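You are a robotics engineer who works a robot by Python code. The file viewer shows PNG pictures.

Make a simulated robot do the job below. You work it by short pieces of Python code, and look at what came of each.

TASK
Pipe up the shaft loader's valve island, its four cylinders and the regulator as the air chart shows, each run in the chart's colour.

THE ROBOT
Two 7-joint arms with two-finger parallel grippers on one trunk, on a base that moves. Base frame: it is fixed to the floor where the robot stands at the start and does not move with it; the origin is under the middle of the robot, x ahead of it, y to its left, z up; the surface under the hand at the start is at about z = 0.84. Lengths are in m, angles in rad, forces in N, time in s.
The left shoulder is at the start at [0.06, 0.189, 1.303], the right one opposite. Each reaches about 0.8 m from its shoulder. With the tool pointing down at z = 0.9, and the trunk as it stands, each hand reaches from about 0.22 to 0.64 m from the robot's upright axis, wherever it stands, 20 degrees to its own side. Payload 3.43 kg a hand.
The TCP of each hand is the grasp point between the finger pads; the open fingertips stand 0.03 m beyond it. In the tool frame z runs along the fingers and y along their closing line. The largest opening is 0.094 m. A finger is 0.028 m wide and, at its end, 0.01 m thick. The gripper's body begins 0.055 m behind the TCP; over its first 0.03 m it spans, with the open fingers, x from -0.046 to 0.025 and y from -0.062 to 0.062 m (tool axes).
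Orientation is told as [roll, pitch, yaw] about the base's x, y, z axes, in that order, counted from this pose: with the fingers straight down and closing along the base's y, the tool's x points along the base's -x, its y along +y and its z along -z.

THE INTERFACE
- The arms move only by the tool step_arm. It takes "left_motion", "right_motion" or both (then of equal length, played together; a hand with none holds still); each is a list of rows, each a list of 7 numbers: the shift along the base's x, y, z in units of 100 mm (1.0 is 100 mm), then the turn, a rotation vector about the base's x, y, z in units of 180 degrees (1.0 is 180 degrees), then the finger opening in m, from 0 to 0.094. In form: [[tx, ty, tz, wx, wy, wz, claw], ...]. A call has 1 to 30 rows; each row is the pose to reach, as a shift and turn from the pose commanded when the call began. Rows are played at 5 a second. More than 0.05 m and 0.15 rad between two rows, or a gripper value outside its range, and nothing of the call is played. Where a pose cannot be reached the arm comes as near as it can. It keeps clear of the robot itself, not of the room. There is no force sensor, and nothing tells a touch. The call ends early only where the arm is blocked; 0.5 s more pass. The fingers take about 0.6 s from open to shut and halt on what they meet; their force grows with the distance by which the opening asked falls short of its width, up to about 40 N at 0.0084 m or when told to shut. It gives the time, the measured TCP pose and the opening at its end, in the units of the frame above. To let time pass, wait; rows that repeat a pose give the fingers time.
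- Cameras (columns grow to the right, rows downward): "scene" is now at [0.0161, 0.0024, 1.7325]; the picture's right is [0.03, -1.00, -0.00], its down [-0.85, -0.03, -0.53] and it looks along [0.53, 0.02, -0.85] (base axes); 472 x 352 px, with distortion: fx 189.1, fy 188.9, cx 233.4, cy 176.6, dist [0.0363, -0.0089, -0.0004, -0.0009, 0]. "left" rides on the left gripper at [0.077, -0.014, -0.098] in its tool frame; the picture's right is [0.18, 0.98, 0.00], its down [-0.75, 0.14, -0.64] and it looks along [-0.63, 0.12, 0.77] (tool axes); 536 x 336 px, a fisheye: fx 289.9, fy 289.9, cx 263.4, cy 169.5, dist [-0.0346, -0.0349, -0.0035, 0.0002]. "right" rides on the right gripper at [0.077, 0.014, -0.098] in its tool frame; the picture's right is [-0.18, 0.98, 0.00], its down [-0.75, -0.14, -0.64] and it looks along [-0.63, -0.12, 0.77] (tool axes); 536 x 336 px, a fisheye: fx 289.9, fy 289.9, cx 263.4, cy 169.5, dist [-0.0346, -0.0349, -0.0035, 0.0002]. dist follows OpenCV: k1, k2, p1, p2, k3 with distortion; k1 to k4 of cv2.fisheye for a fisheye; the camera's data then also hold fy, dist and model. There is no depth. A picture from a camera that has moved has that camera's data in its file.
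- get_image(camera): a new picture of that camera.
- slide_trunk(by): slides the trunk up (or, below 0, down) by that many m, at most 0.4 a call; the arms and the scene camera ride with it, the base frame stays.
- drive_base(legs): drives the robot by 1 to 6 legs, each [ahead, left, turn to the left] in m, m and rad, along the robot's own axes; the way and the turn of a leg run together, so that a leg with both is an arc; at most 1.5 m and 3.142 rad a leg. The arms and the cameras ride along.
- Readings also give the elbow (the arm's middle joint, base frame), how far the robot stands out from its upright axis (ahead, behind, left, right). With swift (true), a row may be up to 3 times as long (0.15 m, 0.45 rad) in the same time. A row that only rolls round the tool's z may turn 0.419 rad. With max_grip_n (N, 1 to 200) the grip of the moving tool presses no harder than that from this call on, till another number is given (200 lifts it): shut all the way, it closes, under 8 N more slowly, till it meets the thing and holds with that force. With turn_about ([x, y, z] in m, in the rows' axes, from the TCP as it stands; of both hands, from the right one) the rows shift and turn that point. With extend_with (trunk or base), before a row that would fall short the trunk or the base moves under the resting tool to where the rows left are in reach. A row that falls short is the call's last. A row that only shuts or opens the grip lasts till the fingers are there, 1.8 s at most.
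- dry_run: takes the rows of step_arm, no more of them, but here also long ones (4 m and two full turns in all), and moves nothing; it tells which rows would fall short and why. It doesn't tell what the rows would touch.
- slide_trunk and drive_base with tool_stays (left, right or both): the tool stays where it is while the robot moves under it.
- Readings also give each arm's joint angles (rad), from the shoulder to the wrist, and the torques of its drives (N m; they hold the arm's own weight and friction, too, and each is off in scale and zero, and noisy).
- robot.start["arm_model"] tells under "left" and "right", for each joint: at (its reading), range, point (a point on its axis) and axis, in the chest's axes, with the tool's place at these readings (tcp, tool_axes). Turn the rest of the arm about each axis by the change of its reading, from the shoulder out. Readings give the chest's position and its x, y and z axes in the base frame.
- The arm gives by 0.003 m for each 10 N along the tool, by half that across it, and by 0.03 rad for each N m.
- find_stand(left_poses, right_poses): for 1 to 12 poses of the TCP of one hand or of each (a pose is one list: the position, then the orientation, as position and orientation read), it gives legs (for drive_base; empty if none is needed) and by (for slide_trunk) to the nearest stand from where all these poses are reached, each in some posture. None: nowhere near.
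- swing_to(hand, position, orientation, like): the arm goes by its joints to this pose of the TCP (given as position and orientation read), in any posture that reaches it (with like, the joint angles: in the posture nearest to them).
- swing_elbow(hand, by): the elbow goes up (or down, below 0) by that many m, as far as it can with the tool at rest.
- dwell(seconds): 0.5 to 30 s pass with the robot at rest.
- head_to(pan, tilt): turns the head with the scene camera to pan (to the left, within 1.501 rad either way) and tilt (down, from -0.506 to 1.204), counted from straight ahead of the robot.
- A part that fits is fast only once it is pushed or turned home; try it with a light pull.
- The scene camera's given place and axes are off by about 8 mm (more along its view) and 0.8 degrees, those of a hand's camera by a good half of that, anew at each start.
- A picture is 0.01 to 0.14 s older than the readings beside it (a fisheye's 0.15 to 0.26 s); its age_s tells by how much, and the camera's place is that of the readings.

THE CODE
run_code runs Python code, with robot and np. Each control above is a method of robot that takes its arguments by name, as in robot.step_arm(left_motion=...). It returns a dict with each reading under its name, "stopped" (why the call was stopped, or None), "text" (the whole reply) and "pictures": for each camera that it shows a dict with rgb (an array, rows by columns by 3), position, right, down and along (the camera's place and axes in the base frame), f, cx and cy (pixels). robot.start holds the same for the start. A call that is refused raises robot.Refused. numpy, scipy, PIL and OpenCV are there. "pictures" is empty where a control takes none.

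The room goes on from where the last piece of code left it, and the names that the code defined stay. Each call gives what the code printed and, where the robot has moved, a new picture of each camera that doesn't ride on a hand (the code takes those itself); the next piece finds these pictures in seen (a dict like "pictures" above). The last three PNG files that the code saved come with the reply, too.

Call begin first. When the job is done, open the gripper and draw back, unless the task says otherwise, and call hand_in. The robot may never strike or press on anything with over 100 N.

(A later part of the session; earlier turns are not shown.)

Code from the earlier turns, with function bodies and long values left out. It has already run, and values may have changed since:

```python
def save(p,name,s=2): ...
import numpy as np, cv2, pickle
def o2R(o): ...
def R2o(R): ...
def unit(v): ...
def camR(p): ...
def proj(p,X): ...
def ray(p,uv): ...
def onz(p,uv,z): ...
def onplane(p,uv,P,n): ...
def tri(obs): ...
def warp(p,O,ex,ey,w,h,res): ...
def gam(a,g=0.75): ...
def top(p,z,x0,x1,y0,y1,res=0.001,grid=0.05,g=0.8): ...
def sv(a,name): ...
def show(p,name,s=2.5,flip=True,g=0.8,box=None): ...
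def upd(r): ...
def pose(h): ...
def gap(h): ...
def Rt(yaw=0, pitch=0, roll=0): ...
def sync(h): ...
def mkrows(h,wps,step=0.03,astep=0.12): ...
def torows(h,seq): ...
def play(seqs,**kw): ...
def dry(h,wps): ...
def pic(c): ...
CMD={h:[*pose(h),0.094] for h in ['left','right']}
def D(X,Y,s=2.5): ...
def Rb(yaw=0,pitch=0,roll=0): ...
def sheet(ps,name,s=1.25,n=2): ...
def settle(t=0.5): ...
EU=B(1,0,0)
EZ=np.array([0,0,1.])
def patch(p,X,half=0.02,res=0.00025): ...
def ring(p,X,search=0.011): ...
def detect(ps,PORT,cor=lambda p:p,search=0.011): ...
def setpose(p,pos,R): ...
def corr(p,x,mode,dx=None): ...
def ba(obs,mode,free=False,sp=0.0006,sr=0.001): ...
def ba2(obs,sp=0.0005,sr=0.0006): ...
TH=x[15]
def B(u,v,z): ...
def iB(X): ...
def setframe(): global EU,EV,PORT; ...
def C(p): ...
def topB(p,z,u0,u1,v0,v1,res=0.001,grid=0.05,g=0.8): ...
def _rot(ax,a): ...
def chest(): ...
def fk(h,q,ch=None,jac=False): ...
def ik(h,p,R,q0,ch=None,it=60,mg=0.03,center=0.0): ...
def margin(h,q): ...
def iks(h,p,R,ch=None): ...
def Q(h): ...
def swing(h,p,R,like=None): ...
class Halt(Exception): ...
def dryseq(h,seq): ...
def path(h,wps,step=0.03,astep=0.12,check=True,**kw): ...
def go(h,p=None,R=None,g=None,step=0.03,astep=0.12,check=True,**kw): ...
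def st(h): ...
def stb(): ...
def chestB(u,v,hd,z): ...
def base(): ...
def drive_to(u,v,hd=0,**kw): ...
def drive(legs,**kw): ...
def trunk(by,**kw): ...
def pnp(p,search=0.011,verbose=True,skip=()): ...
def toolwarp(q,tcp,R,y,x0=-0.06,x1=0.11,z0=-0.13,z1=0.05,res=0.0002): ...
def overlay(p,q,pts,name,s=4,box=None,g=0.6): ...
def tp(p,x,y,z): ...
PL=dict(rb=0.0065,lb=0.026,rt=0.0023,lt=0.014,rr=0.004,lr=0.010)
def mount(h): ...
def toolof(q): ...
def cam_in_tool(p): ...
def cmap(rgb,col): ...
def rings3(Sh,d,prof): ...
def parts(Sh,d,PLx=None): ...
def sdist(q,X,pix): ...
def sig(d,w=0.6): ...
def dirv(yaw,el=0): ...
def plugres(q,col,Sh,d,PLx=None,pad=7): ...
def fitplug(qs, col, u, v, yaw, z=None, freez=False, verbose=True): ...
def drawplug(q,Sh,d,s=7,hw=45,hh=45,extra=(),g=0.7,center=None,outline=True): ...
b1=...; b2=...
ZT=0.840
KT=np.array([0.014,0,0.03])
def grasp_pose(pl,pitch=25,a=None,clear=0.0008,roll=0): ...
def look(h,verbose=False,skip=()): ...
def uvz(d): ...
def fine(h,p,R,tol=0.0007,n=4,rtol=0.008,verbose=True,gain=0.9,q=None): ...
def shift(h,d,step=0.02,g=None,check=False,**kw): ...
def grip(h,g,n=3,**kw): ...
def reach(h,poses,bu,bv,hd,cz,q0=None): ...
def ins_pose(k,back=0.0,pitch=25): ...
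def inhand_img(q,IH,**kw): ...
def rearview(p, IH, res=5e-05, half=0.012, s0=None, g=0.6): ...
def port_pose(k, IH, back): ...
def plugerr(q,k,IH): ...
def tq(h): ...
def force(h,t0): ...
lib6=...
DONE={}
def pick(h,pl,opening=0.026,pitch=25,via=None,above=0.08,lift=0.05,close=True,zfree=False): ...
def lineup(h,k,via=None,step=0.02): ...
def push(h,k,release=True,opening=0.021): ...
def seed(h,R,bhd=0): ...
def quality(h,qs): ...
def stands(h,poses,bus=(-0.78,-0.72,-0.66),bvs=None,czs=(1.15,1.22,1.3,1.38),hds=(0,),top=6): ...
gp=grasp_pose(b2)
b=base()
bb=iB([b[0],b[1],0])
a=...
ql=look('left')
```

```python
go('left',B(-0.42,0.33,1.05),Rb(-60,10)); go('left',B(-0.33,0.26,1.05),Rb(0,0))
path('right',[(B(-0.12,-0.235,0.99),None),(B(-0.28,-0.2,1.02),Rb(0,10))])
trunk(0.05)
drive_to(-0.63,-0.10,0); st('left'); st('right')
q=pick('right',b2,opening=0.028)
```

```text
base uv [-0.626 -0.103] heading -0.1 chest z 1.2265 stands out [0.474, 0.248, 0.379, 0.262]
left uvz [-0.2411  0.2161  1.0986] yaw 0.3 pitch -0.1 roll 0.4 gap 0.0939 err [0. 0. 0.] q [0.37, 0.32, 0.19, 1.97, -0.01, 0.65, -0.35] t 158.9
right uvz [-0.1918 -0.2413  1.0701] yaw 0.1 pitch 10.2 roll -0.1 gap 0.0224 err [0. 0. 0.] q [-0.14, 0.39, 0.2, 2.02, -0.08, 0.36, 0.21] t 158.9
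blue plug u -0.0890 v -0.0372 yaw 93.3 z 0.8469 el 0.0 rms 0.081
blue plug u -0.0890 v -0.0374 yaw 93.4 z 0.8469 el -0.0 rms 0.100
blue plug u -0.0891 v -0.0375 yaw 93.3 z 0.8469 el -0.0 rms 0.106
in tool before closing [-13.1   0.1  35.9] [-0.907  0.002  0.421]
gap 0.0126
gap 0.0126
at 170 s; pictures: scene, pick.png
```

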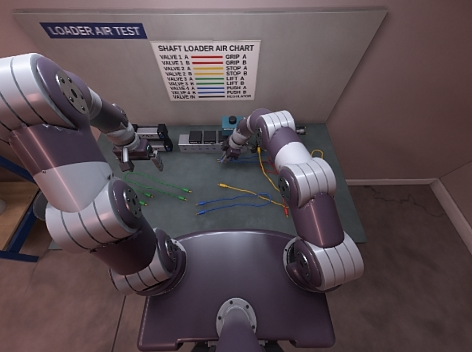

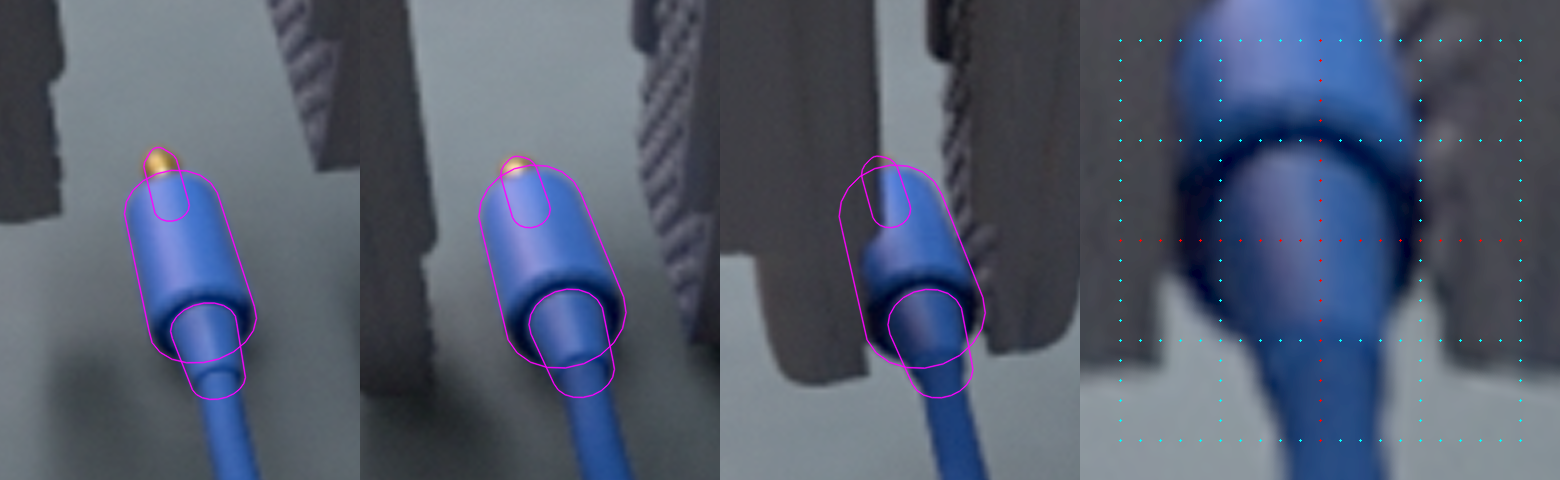

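```python
q=lineup('right','PA',via=[(B(-0.13,-0.11,0.99),Rb(30,25)),(B(-0.12,-0.17,1.0),Rb(0,25))])
q=push('right','PA'); show(q,'r.png')
```

```text
right uvz [-0.0448 -0.2348  1.0019] yaw -0.1 pitch 25.1 roll -0.1 gap 0.0126 err [ 0.5  0.3 -0.4] q [-0.12, 0.99, -0.22, 1.82, 2.72, -0.13, -2.62] t 177.0
lined up PA [-3.5  0.3  0.3] rings 7
  cmd -14.5 shoulder [-13.7   0.1  -0.2] F [ 1.1  0.  -0.9] gap 0.0126 rings 6
  cmd -10.5 shoulder [-10.7  -0.2   0.1] F [ 4.3  0.9 -1.2] gap 0.0126 rings 6
  cmd -7.5 shoulder [-7.4 -0.2  0.1] F [ 3.5 -1.   0.4] gap 0.0126 rings 6
  cmd -1.5 shoulder [-5.5 -0.3  0.2] F [10.  -0.9 -1.3] gap 0.0126 rings 6
  cmd 1.5 shoulder [-4.5 -0.2  0.2] F [13.5  1.1 -2. ] gap 0.0126 rings 6
  cmd 4.5 shoulder [-0.5 -0.2  0.2] F [11.  -0.4 -1.1] gap 0.0126 rings 6
  cmd 7.0 shoulder [-0.4 -0.2  0.2] F [14.   0.9 -1.9] gap 0.0126 rings 6
  cmd -3.4 shoulder [-0.6 -0.2  0.1] F [-7.8  0.9  2.7] gap 0.0126 rings 6
  light pull: moved -0.2 mm
at 191 s; pictures: scene, push.png, r.png
```

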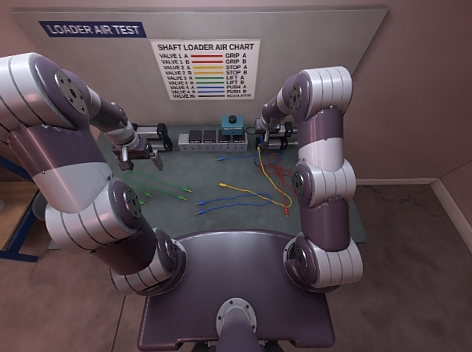

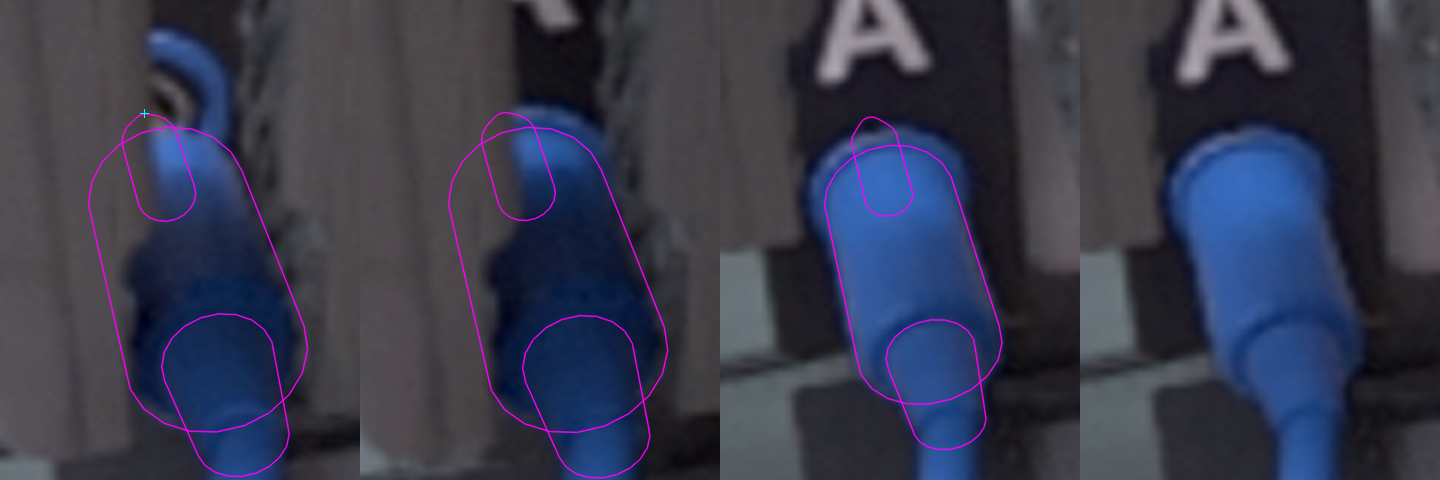

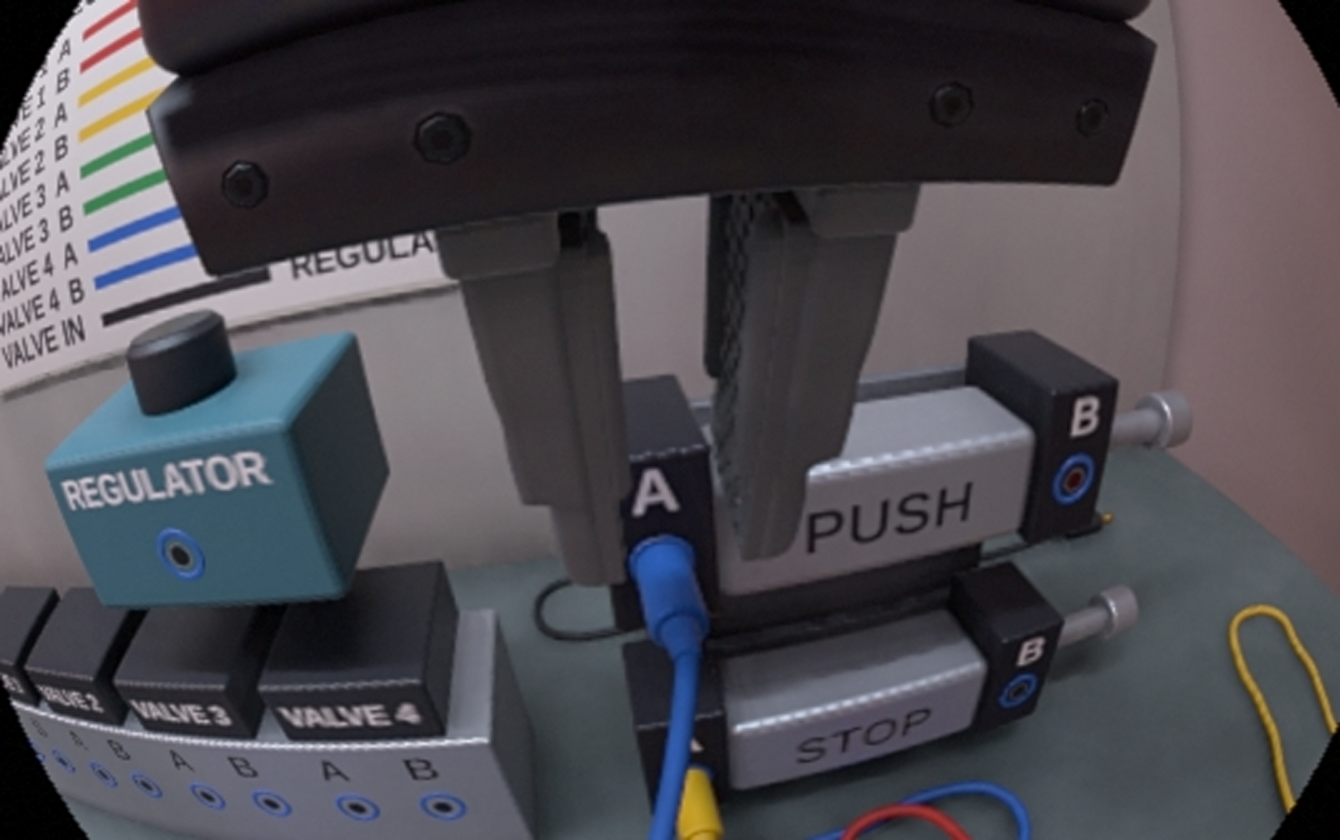

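```python
lib6=lib6.replace('lead+0.003','lead+0.002').replace('shift(h,EU*0.003,step=0.003); settle()\n    if release','shift(h,EU*0.002,step=0.003); settle()\n    if release')
_D=dict(DONE); exec(lib6); DONE.update(_D); open('lib6.py','w').write(lib6)
def home(h,p,R):
    b=base(); hd=np.degrees(b[2]-TH)
    q=ik(h,p,R,seed(h,R,hd),center=0.02)
    if q is None: raise Halt('no ik for swing')
    swing(h,p,R,q); st(h)
shift('right',-EU*0.08+EZ*0.04)
home('right',B(-0.20,-0.12,1.06),Rb(0,0)); settle()
q=look('right',True); show(q,'r.png'); sv(topB(q,0.843,-0.3,0.02,-0.45,0.15,0.0005),'t1.png')
b1=fitplug(q,'blue',b1['u'],b1['v'],b1['yaw'])
```

```text
right uvz [-0.2011 -0.12    1.0611] yaw 0.1 pitch -0.2 roll 0.1 gap 0.0205 err [-1.1  0.3  1.1] q [-0.43, 0.86, -0.48, 2.09, 0.0, 0.66, 0.43] t 195.4
pnp ['2A', '2B', '3A', '4B'] res 0.07 d uvz mm [ 0.9  0.6 -1.5] rot mrad [-0.2  0.2  0.3]
blue plug u -0.0484 v -0.0231 yaw 97.5 z 0.8470 el -0.0 rms 0.087
at 196 s; pictures: scene, r.png, t1.png
```

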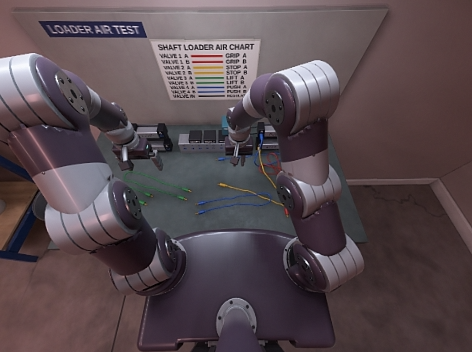

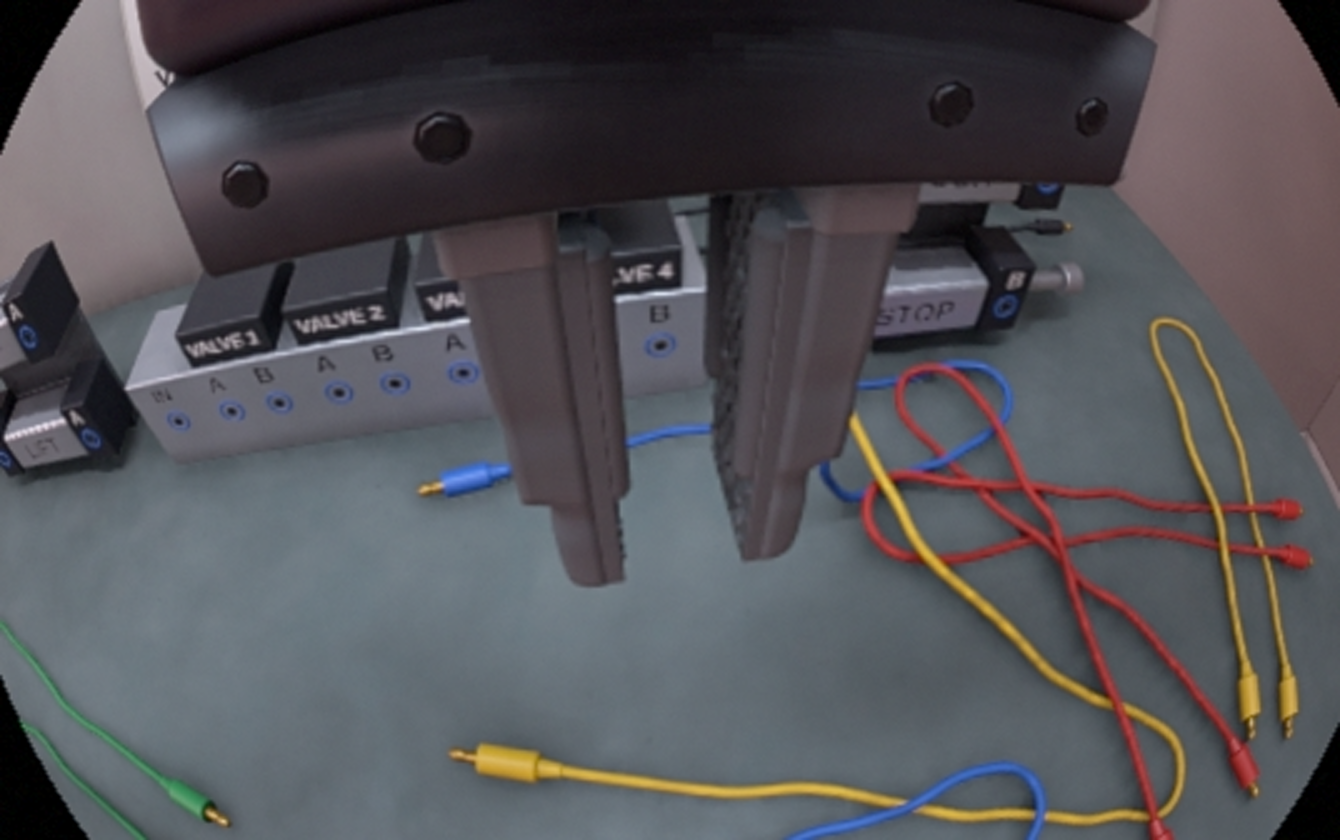

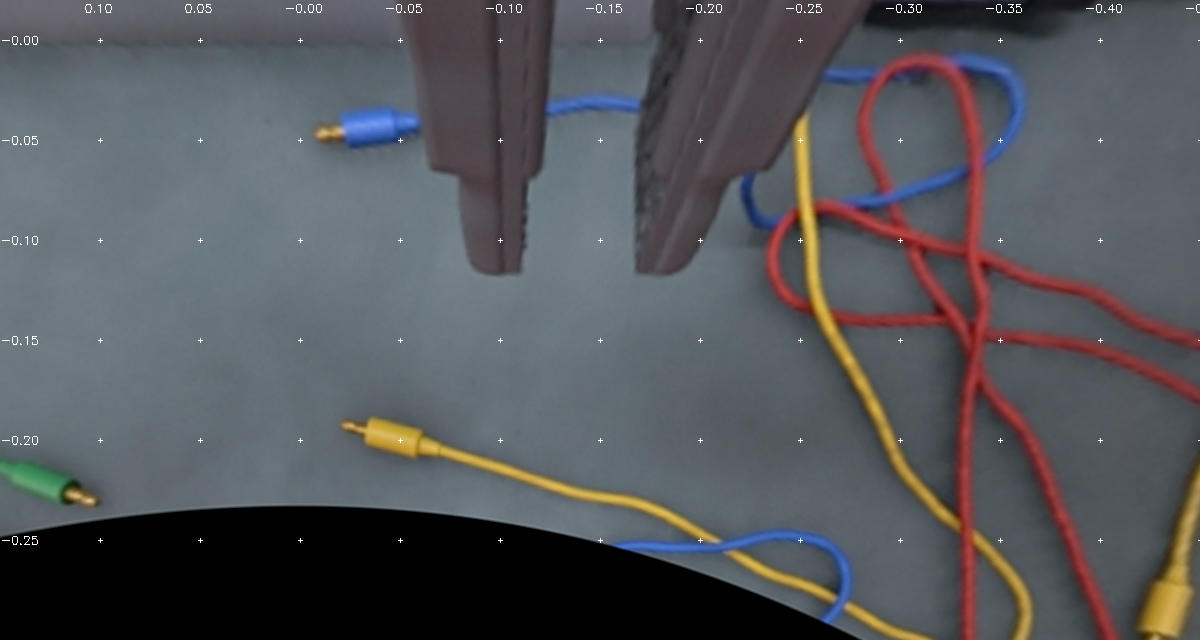

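```python
R=Rb(0,28); K=B(-0.033,-0.042,ZT+0.002); T=K-R@KT
path('right',[(T+EZ*0.06-EU*0.03,R,0.0),(T+EZ*0.025-EU*0.002,R)]); settle()
q=fine('right',T+EZ*0.02,R,tol=0.001,n=2); st('right')
shift('right',-EZ*0.02,step=0.01); settle(); q=fine('right',T,R,tol=0.001,n=1)
shift('right',-EU*0.065,step=0.008); shift('right',EU*0.006+EZ*0.01); shift('right',EZ*0.07-EU*0.03,g=0.07); settle()
q=look('right',True); show(q,'r.png'); sv(topB(q,0.847,-0.2,0.0,-0.2,0.1,0.0003,0.02),'t1.png')
```

```text
fine 0 err mm [ 2.  -2.2 -5.9] mrad [ 4. -0.  1.] rings 7
 fine 1 err mm [-0.   0.1 -0.5] mrad [-3. -1.  0.] rings 7
right uvz [-0.0342 -0.0424  0.8965] yaw -0.0 pitch 27.8 roll 0.2 gap 0.0 err [1.1 1.3 1.7] q [-0.51, 1.51, -0.43, 1.43, -0.88, 0.3, 1.32] t 199.8
 fine 0 err mm [-1.   1.3  0.3] mrad [-3. -2. -0.] rings 6
 fine 1 err mm [0.6 0.2 0.2] mrad [-4. -2. -0.] rings 6
pnp ['IN', '1A', '1B', '2B', '3A', '3B', 'LA'] res 0.05 d uvz mm [0.2 0.3 0.1] rot mrad [ 0.2 -0.1 -0.3]
at 207 s; pictures: scene, r.png, t1.png
```

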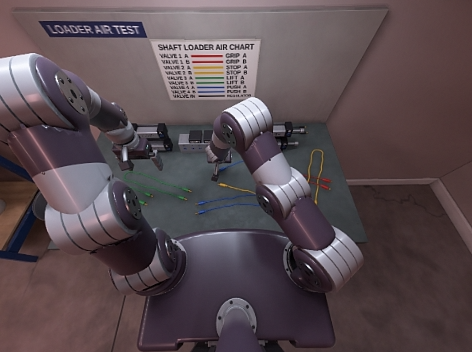

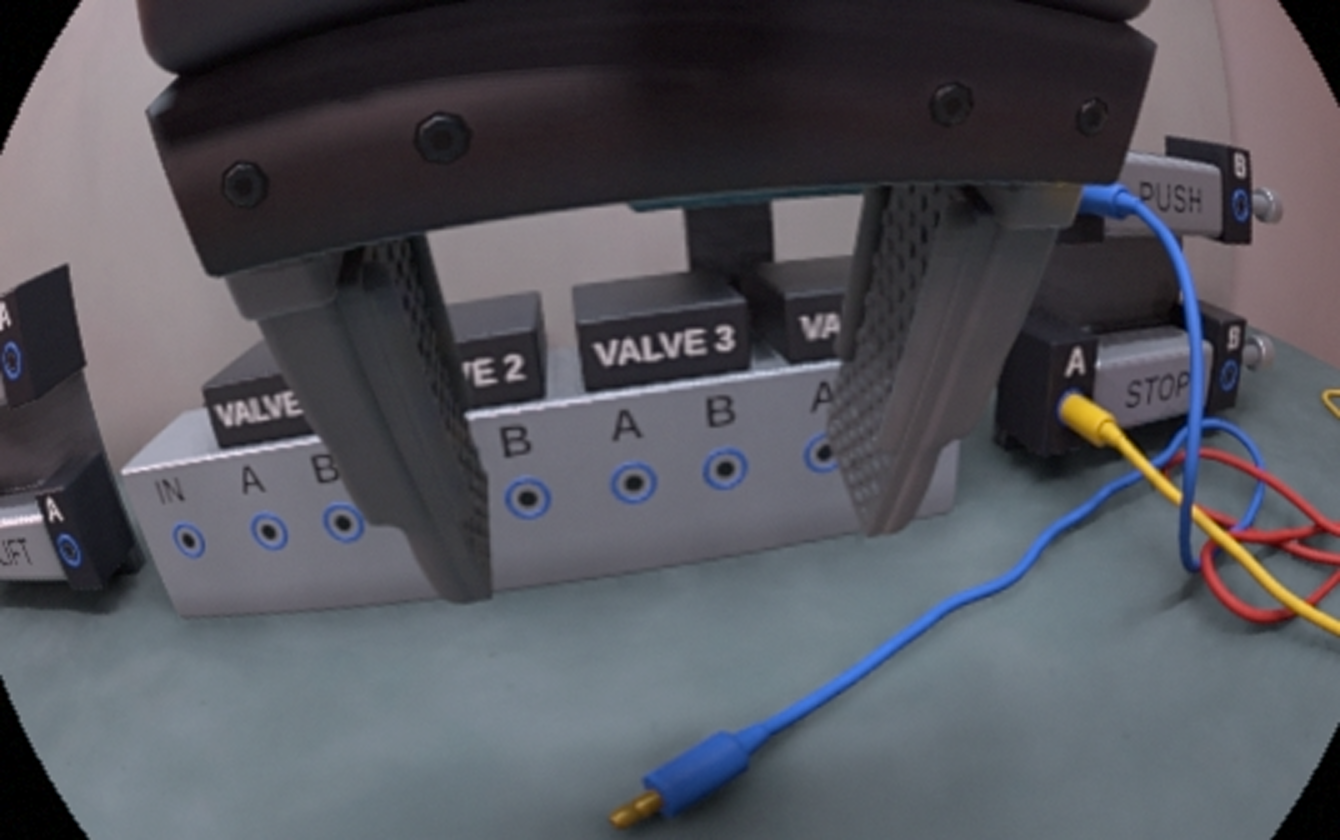

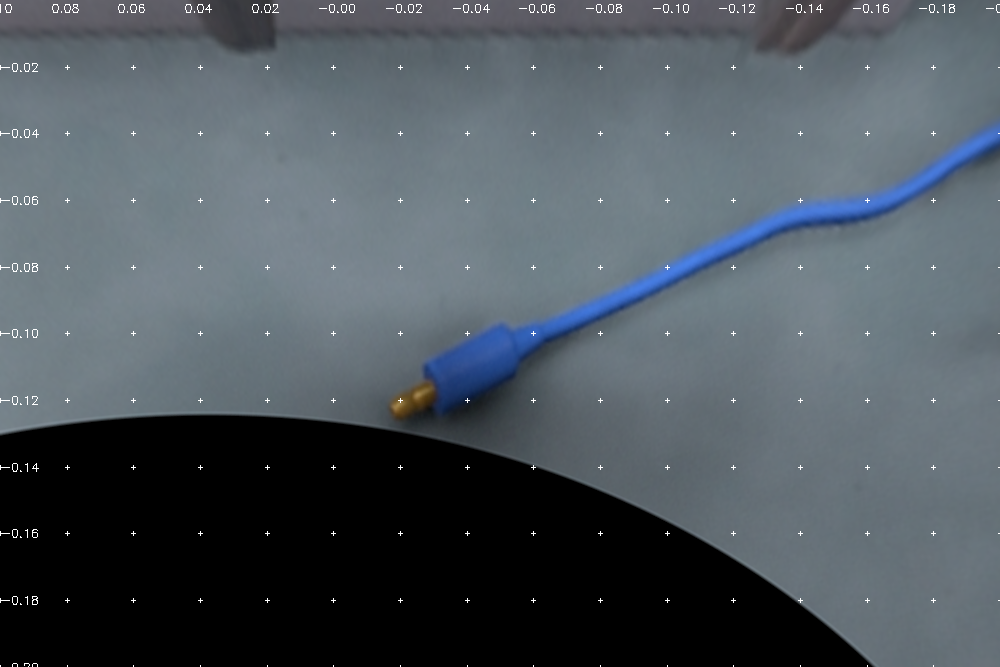

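```python
b1=fitplug(q,'blue',-0.117,-0.03,117)
for yaw in (b1['yaw'],100):
    pl=dict(b1,yaw=yaw); gp=grasp_pose(pl); print(yaw)
    o=stands('right',[gp,(gp[0]+EZ*0.06,gp[1])],bvs=(-0.3,-0.2,-0.1,0.0),bus=(-0.63,),czs=(1.22,1.28,1.34),top=4)
o=stands('right',[ins_pose('4A'),ins_pose('4A',0.05)],bvs=(-0.2,-0.1,0.0,0.1),bus=(-0.63,-0.70,-0.76),czs=(1.17,1.22,1.28),top=8)
```

```text
blue plug u -0.1165 v -0.0304 yaw 117.8 z 0.8470 el -0.0 rms 0.120
117.81373627914544
m 0.06 u -0.63 v 0.00 hd 0 cz 1.28 [[-0.11, 1.58, -0.06, 0.97, 0.53, 0.9, -2.33], [-0.11, 1.38, -0.04, 1.14, 0.53, 0.9, -2.33]]
100
m 0.26 u -0.63 v -0.10 hd 0 cz 1.28 [[-0.3, 1.41, 0.22, 0.9, 0.72, 0.69, -2.03], [-0.3, 1.21, 0.25, 1.05, 0.71, 0.7, -2.02]]
m 0.25 u -0.63 v 0.00 hd 0 cz 1.28 [[-0.1, 1.33, 0.28, 1.0, 0.72, 0.69, -2.25], [-0.1, 1.15, 0.29, 1.16, 0.7, 0.71, -2.23]]
m 0.24 u -0.63 v 0.00 hd 0 cz 1.34 [[-0.1, 1.58, 0.19, 0.83, 0.7, 0.71, -2.23], [-0.1, 1.33, 0.28, 1.0, 0.72, 0.69, -2.25]]
m 0.22 u -0.63 v -0.10 hd 0 cz 1.22 [[-0.3, 1.21, 0.25, 1.05, 0.71, 0.7, -2.02], [-0.3, 1.06, 0.23, 1.18, 0.67, 0.74, -1.97]]
m 0.29 u -0.63 v -0.20 hd 0 cz 1.17 [[-0.54, 1.11, 0.24, 0.92, -0.45, 0.53, 0.89], [-0.59, 0.92, 0.4, 1.11, -0.62, 0.42, 1.13]]
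m 0.24 u -0.63 v -0.20 hd 0 cz 1.22 [[-0.54, 1.25, 0.23, 0.84, -0.48, 0.49, 0.93], [-0.59, 1.03, 0.45, 1.0, -0.69, 0.38, 1.21]]
m 0.24 u -0.70 v 0.00 hd 0 cz 1.17 [[-0.14, 1.11, 0.25, 0.92, -0.14, 0.43, 0.26], [-0.16, 0.9, 0.38, 1.19, -0.26, 0.25, 0.4]]
m 0.23 u -0.63 v -0.10 hd 0 cz 1.17 [[-0.37, 0.92, 0.38, 1.14, -0.49, 0.33, 0.8], [-0.41, 0.71, 0.61, 1.25, -0.76, 0.24, 1.12]]
m 0.22 u -0.70 v 0.10 hd 0 cz 1.17 [[0.05, 1.09, 0.26, 0.95, 0.05, 0.41, -0.09], [0.05, 0.89, 0.39, 1.21, 0.1, 0.22, -0.15]]
m 0.22 u -0.63 v -0.10 hd 0 cz 1.22 [[-0.37, 1.04, 0.41, 1.04, -0.57, 0.28, 0.89], [-0.41, 0.78, 0.76, 1.05, -0.85, 0.22, 1.21]]
m 0.22 u -0.70 v -0.10 hd 0 cz 1.17 [[-0.32, 1.24, 0.15, 0.78, -0.25, 0.57, 0.5], [-0.35, 1.0, 0.31, 1.06, -0.4, 0.38, 0.7]]
m 0.21 u -0.63 v -0.10 hd 0 cz 1.28 [[-0.37, 1.21, 0.41, 0.91, -0.65, 0.25, 0.97], [-0.41, 0.93, 0.87, 0.8, -0.9, 0.21, 1.26]]
at 207 s; pictures: none, as the robot has not moved
```

```python
def slant(pl,yaw):
    c=pl['Sh']-pl['d']*0.018; d=dirv(np.radians(yaw)); Sh=c+d*0.018; b=iB(Sh)
    return dict(pl,yaw=yaw,Sh=Sh,d=d,u=b[0],v=b[1])
def mkpl(col,u,v,yaw,z=None):
    z=ZT+PL['rb'] if z is None else z
    return dict(col=col,u=u,v=v,yaw=yaw,z=z,Sh=B(u,v,z),d=dirv(np.radians(yaw)))
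def rough(h,pl,yaw,opening=0.036,via=None,pitch=25):
    gp=grasp_pose(slant(pl,yaw),pitch)
    path(h,(via or [])+[(gp[0]+EZ*0.07,gp[1],opening),(gp[0]+EZ*0.025,gp[1],opening)]); settle()
    q=look(h); y=fitplug(q,pl['col'],pl['u'],pl['v'],pl['yaw']); a0=drawplug(q,y['Sh'],y['d'],s=4,hw=60,hh=60)
    if y['rms']>0.2 or np.hypot(y['u']-pl['u'],y['v']-pl['v'])>0.008: sv(a0,'pick.png'); raise Halt('fit doubtful')
    gp=grasp_pose(slant(y,yaw),pitch)
    go(h,CMD[h][0]+gp[0]+EZ*0.003-q['T'],None,step=0.012); settle()
    q=fine(h,gp[0],gp[1],n=2,tol=0.0008,rtol=0.03,verbose=False); a1=drawplug(q,y['Sh'],y['d'],s=4,hw=60,hh=60)
    print('gap',grip(h,0.0,4)); settle(); q=look(h); s=slant(y,yaw)
    sv(np.hstack([a0,a1,drawplug(q,s['Sh'],s['d'],s=4,hw=60,hh=60)]),'pick.png'); return q,gp
def setdown(h,pl,via=None,opening=0.03,pitch=25):
    gp=grasp_pose(pl,pitch)
    path(h,(via or [])+[(gp[0]+EZ*0.008,gp[1])],step=0.02,astep=0.1); settle()
    q=fine(h,gp[0]+EZ*0.0003,gp[1],n=2,tol=0.001,rtol=0.03,verbose=False)
    grip(h,opening,3); settle(1.0); q=look(h); return q
q,gp=rough('right',b1,100)
tgt=mkpl('blue',-0.10,-0.045,65)
q=setdown('right',tgt,via=[(CMD['right'][0]+EZ*0.008,None)])
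y=fitplug(q,'blue',tgt['u'],tgt['v'],tgt['yaw']); sv(drawplug(q,y['Sh'],y['d'],s=5,hw=70,hh=70),'p.png'); st('right')
```

```text
blue plug u -0.1170 v -0.0305 yaw 117.5 z 0.8470 el -0.0 rms 0.069
gap 0.0126
blue plug u -0.1119 v -0.0358 yaw 87.0 z 0.8470 el -0.0 rms 0.229
right uvz [-0.1133 -0.0698  0.8753] yaw 64.8 pitch 25.2 roll 0.3 gap 0.0302 err [-1.1 -0.   1.4] q [-0.32, 1.38, -0.38, 1.75, -1.81, -0.33, 1.06] t 223.0
at 223 s; pictures: scene, pick.png, p.png
```

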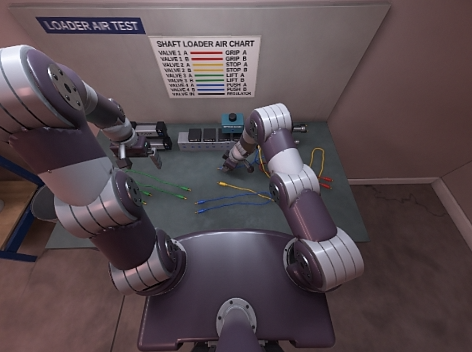

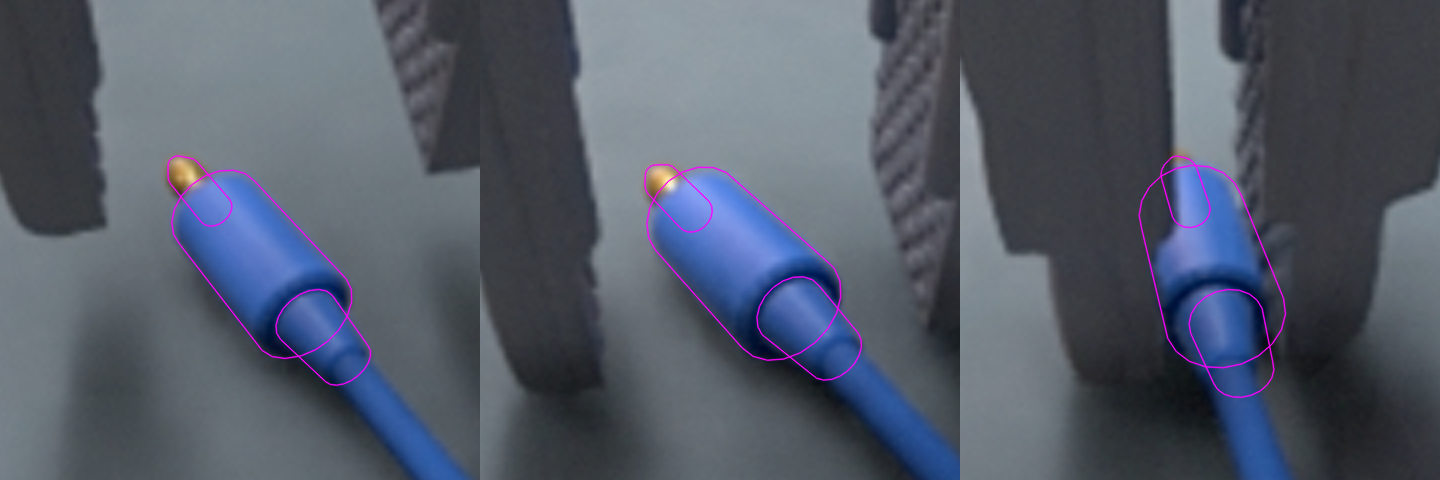

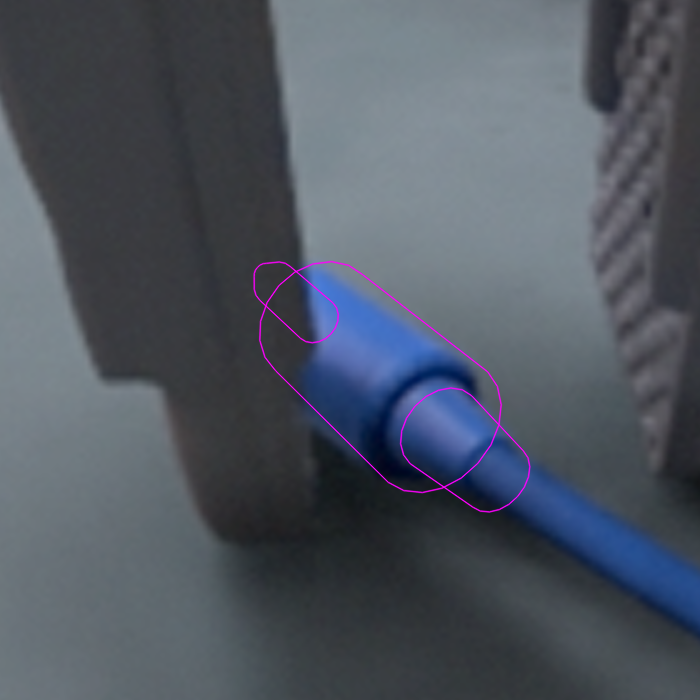

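```python
grip('right',0.04,2); shift('right',EZ*0.05,step=0.012); settle(1.0); q=look('right',True); st('right')
sv(topB(q,0.847,-0.2,0.0,-0.2,0.1,0.0003,0.02),'t1.png')
```

```text
pnp ['1B', '3A', '3B', '4A', '4B'] res 0.06 d uvz mm [0.6 0.7 0. ] rot mrad [-0.5 -0.1  0.4]
right uvz [-0.1135 -0.0688  0.9247] yaw 64.8 pitch 25.2 roll 0.2 gap 0.0407 err [-1.   1.   0.8] q [-0.32, 1.23, -0.35, 1.82, -1.98, -0.35, 1.24] t 226.3
at 226 s; pictures: scene, t1.png
```

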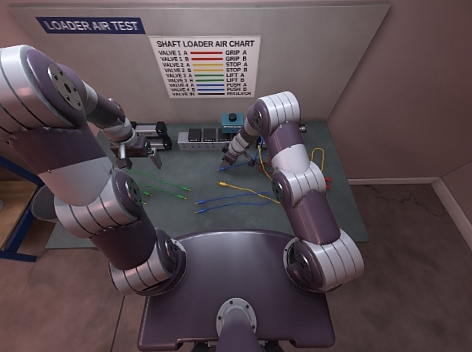

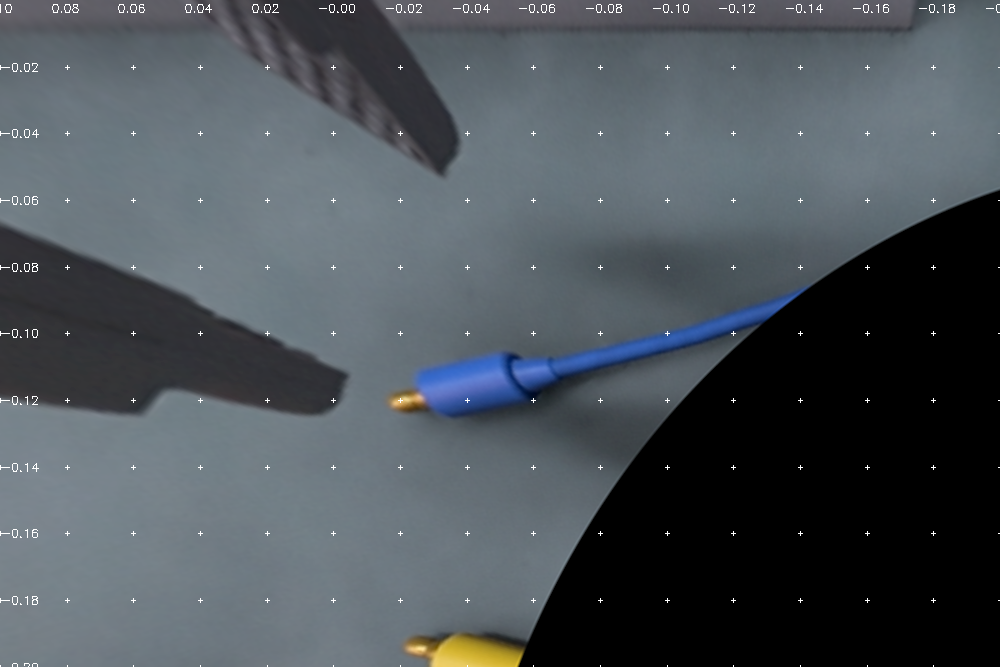

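```python
b1=fitplug(q,'blue',-0.118,-0.03,101)
shift('right',EZ*0.07-EU*0.03)
home('right',CMD['right'][0],Rb(80,20))
q=pick('right',b1,opening=0.028); st('right')
```

```text
blue plug u -0.1182 v -0.0312 yaw 102.4 z 0.8470 el 0.0 rms 0.072
right uvz [-0.1429 -0.0686  0.9943] yaw 80.0 pitch 19.9 roll -0.1 gap 0.0407 err [-0.4  1.   0.4] q [-0.35, 1.08, -0.48, 1.94, 0.64, 0.52, -1.59] t 231.3
blue plug u -0.1178 v -0.0314 yaw 102.6 z 0.8470 el -0.0 rms 0.067
blue plug u -0.1177 v -0.0319 yaw 102.5 z 0.8470 el -0.0 rms 0.094
blue plug u -0.1176 v -0.0318 yaw 102.5 z 0.8470 el -0.0 rms 0.098
in tool before closing [-13.6   0.3  35.8] [-0.906 -0.     0.424]
gap 0.0123
gap 0.0123
right uvz [-0.1132 -0.0581  0.9238] yaw 102.3 pitch 25.1 roll 0.3 gap 0.0123 err [-0.9  1.2  0.6] q [-0.3, 1.36, -0.43, 1.55, 0.67, 0.74, -2.01] t 240.3
at 240 s; pictures: scene, pick.png
```

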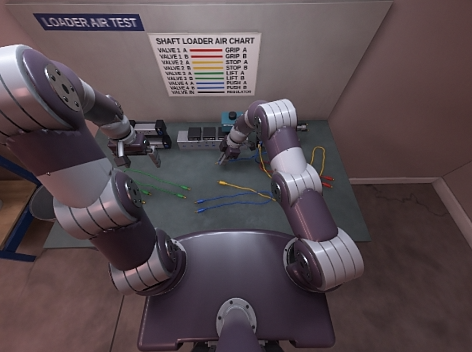

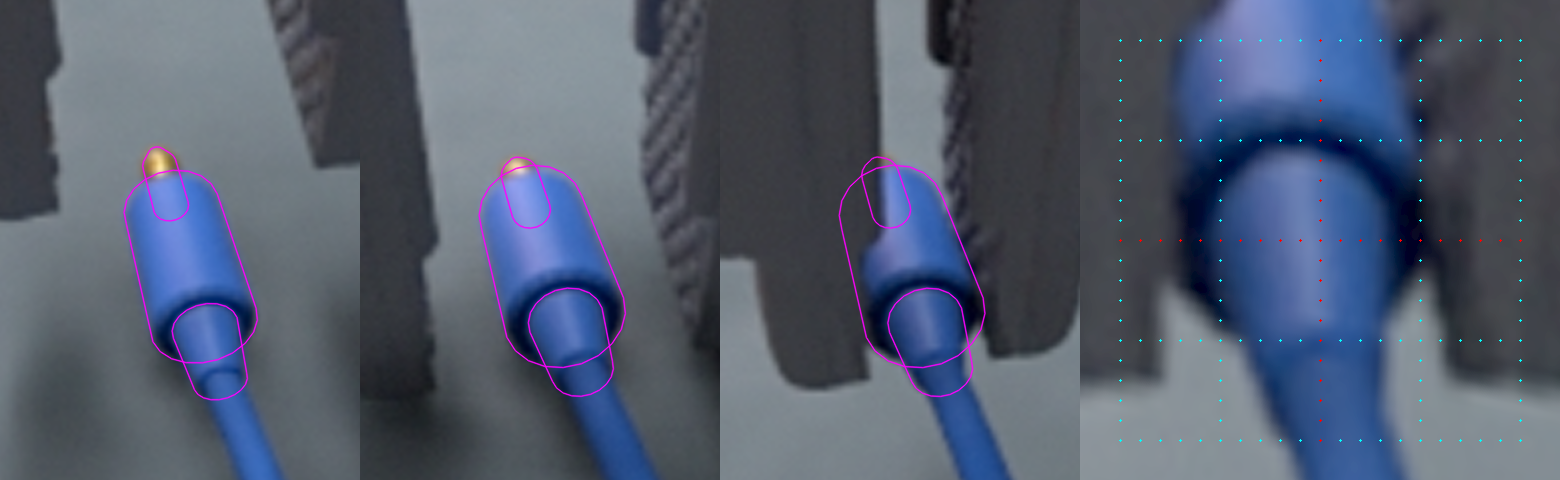

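```python
go('right',B(-0.13,-0.09,0.94),Rb(0,10),step=0.02,astep=0.1); st('right')
drive_to(-0.70,-0.05,0,tool_stays='right'); trunk(1.18-chest()[0][2],tool_stays='both'); st('right'); st('left')
r=upd(robot.swing_elbow(hand='right',by=-0.04)); st('right')
q=lineup('right','4A')
q=push('right','4A'); show(q,'r.png')
```

```text
right uvz [-0.1308 -0.0898  0.9408] yaw -0.0 pitch 10.1 roll -0.1 gap 0.0123 err [-0.7  0.5  0.8] q [-0.46, 1.09, -0.27, 1.78, -0.22, 0.39, 0.65] t 244.5
base uv [-0.703 -0.05 ] heading 0.0 chest z 1.2017 stands out [0.608, 0.247, 0.38, 0.269]
right uvz [-0.1299 -0.0897  0.9414] yaw 0.3 pitch 10.1 roll 0.0 gap 0.0123 err [0. 0. 0.] q [-0.3, 1.18, -0.33, 1.55, -0.1, 0.57, 0.37] t 248.5
left uvz [-0.3156  0.2705  1.1016] yaw 0.4 pitch -0.1 roll 0.2 gap 0.0939 err [0. 0. 0.] q [0.37, 0.45, -0.25, 2.15, -0.01, 0.79, -0.36] t 248.5
right uvz [-0.1301 -0.0897  0.941 ] yaw 0.3 pitch 10.1 roll 0.0 gap 0.0123 err [-0.2  0.1 -0.4] q [-0.3, 1.18, -0.33, 1.55, -0.1, 0.57, 0.37] t 250.5
right uvz [-0.0448 -0.1145  0.9061] yaw -0.1 pitch 24.9 roll 0.2 gap 0.0123 err [-0.8  0.5 -0.2] q [-0.23, 1.36, -0.32, 1.32, -0.26, 0.36, 0.46] t 255.9
lined up 4A [-3.3  0.5 -0. ] rings 5
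  cmd -14.3 shoulder [-14.4   0.1  -0.1] F [ 0.3  0.2 -0.2] gap 0.0123 rings 5
  cmd -10.3 shoulder [-10.8  -0.3  -0.5] F [ 2.7 -1.   1.2] gap 0.0123 rings 5
  cmd -7.3 shoulder [-8.2 -0.2 -0.6] F [ 2.9 -0.9  1.6] gap 0.0123 rings 5
  cmd -1.3 shoulder [-5.5 -0.3 -0.4] F [ 9.  -1.1 -1.2] gap 0.0123 rings 5
  cmd 1.7 shoulder [-2.1 -0.3 -0.3] F [ 8.  -1.6 -0.2] gap 0.0123 rings 5
  cmd 4.7 shoulder [-0.5 -0.2 -0.4] F [13.1 -0.9 -2.1] gap 0.0123 rings 5
  cmd 7.2 shoulder [-0.6 -0.3 -0.2] F [18.8 -1.4 -1.6] gap 0.0123 rings 5
  cmd -2.6 shoulder [-0.5 -0.2 -0.5] F [-5.6  1.5  1.6] gap 0.0123 rings 4
  light pull: moved 0.1 mm
at 269 s; pictures: scene, push.png, r.png
```

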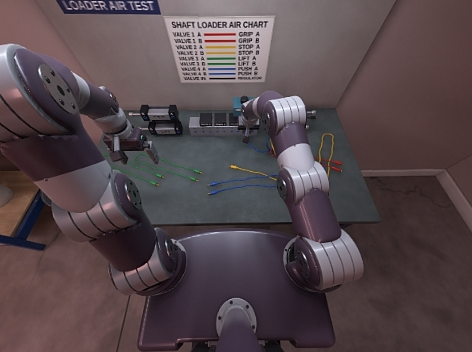

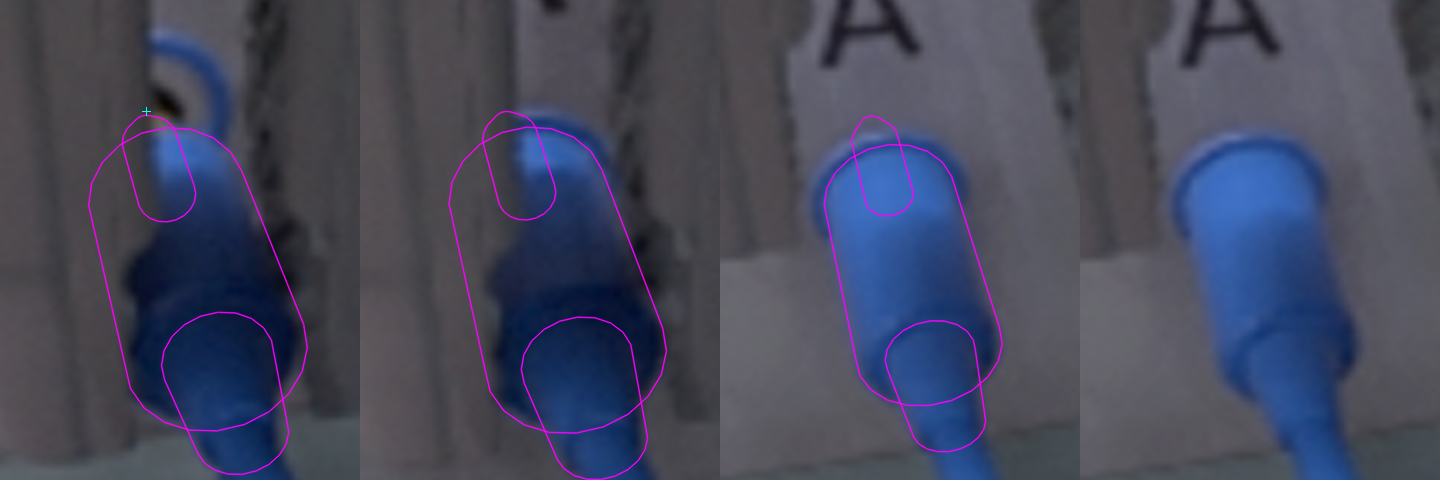

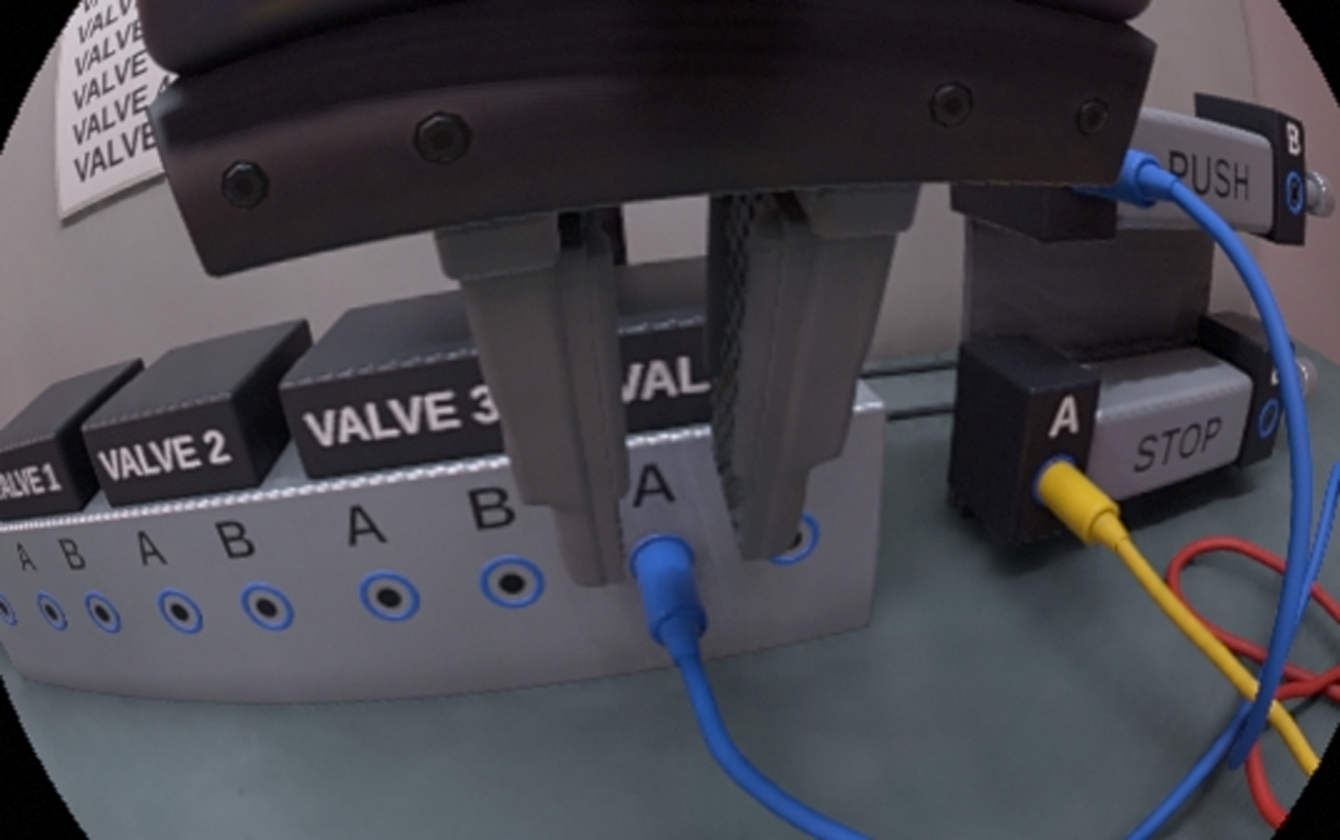

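```python
def look(h,verbose=False,skip=()):
    p=pic(h); q,x,ob=pnp(p,search=0.004,verbose=verbose,skip=tuple(skip)+tuple(DONE)); q['nring']=len(ob); q['raw']=p
    q['T'],q['TR']=toolof(q); return q
path('right',[(B(-0.10,-0.11,1.03),None,0.094),(B(-0.27,-0.22,1.10),Rb(0,-3))]); settle(); st('right')
q=look('right',True); show(q,'r.png'); sv(topB(q,0.845,-0.42,0.03,-0.62,0.18,0.0006),'t1.png')
```

```text
right uvz [-0.2712 -0.2213  1.0997] yaw 0.1 pitch -3.2 roll 0.0 gap 0.0936 err [-1.5 -0.9 -0.3] q [-0.04, 0.54, -0.27, 2.03, 0.0, 0.89, 0.03] t 273.2
pnp: no rings
at 273 s; pictures: scene, r.png, t1.png
```

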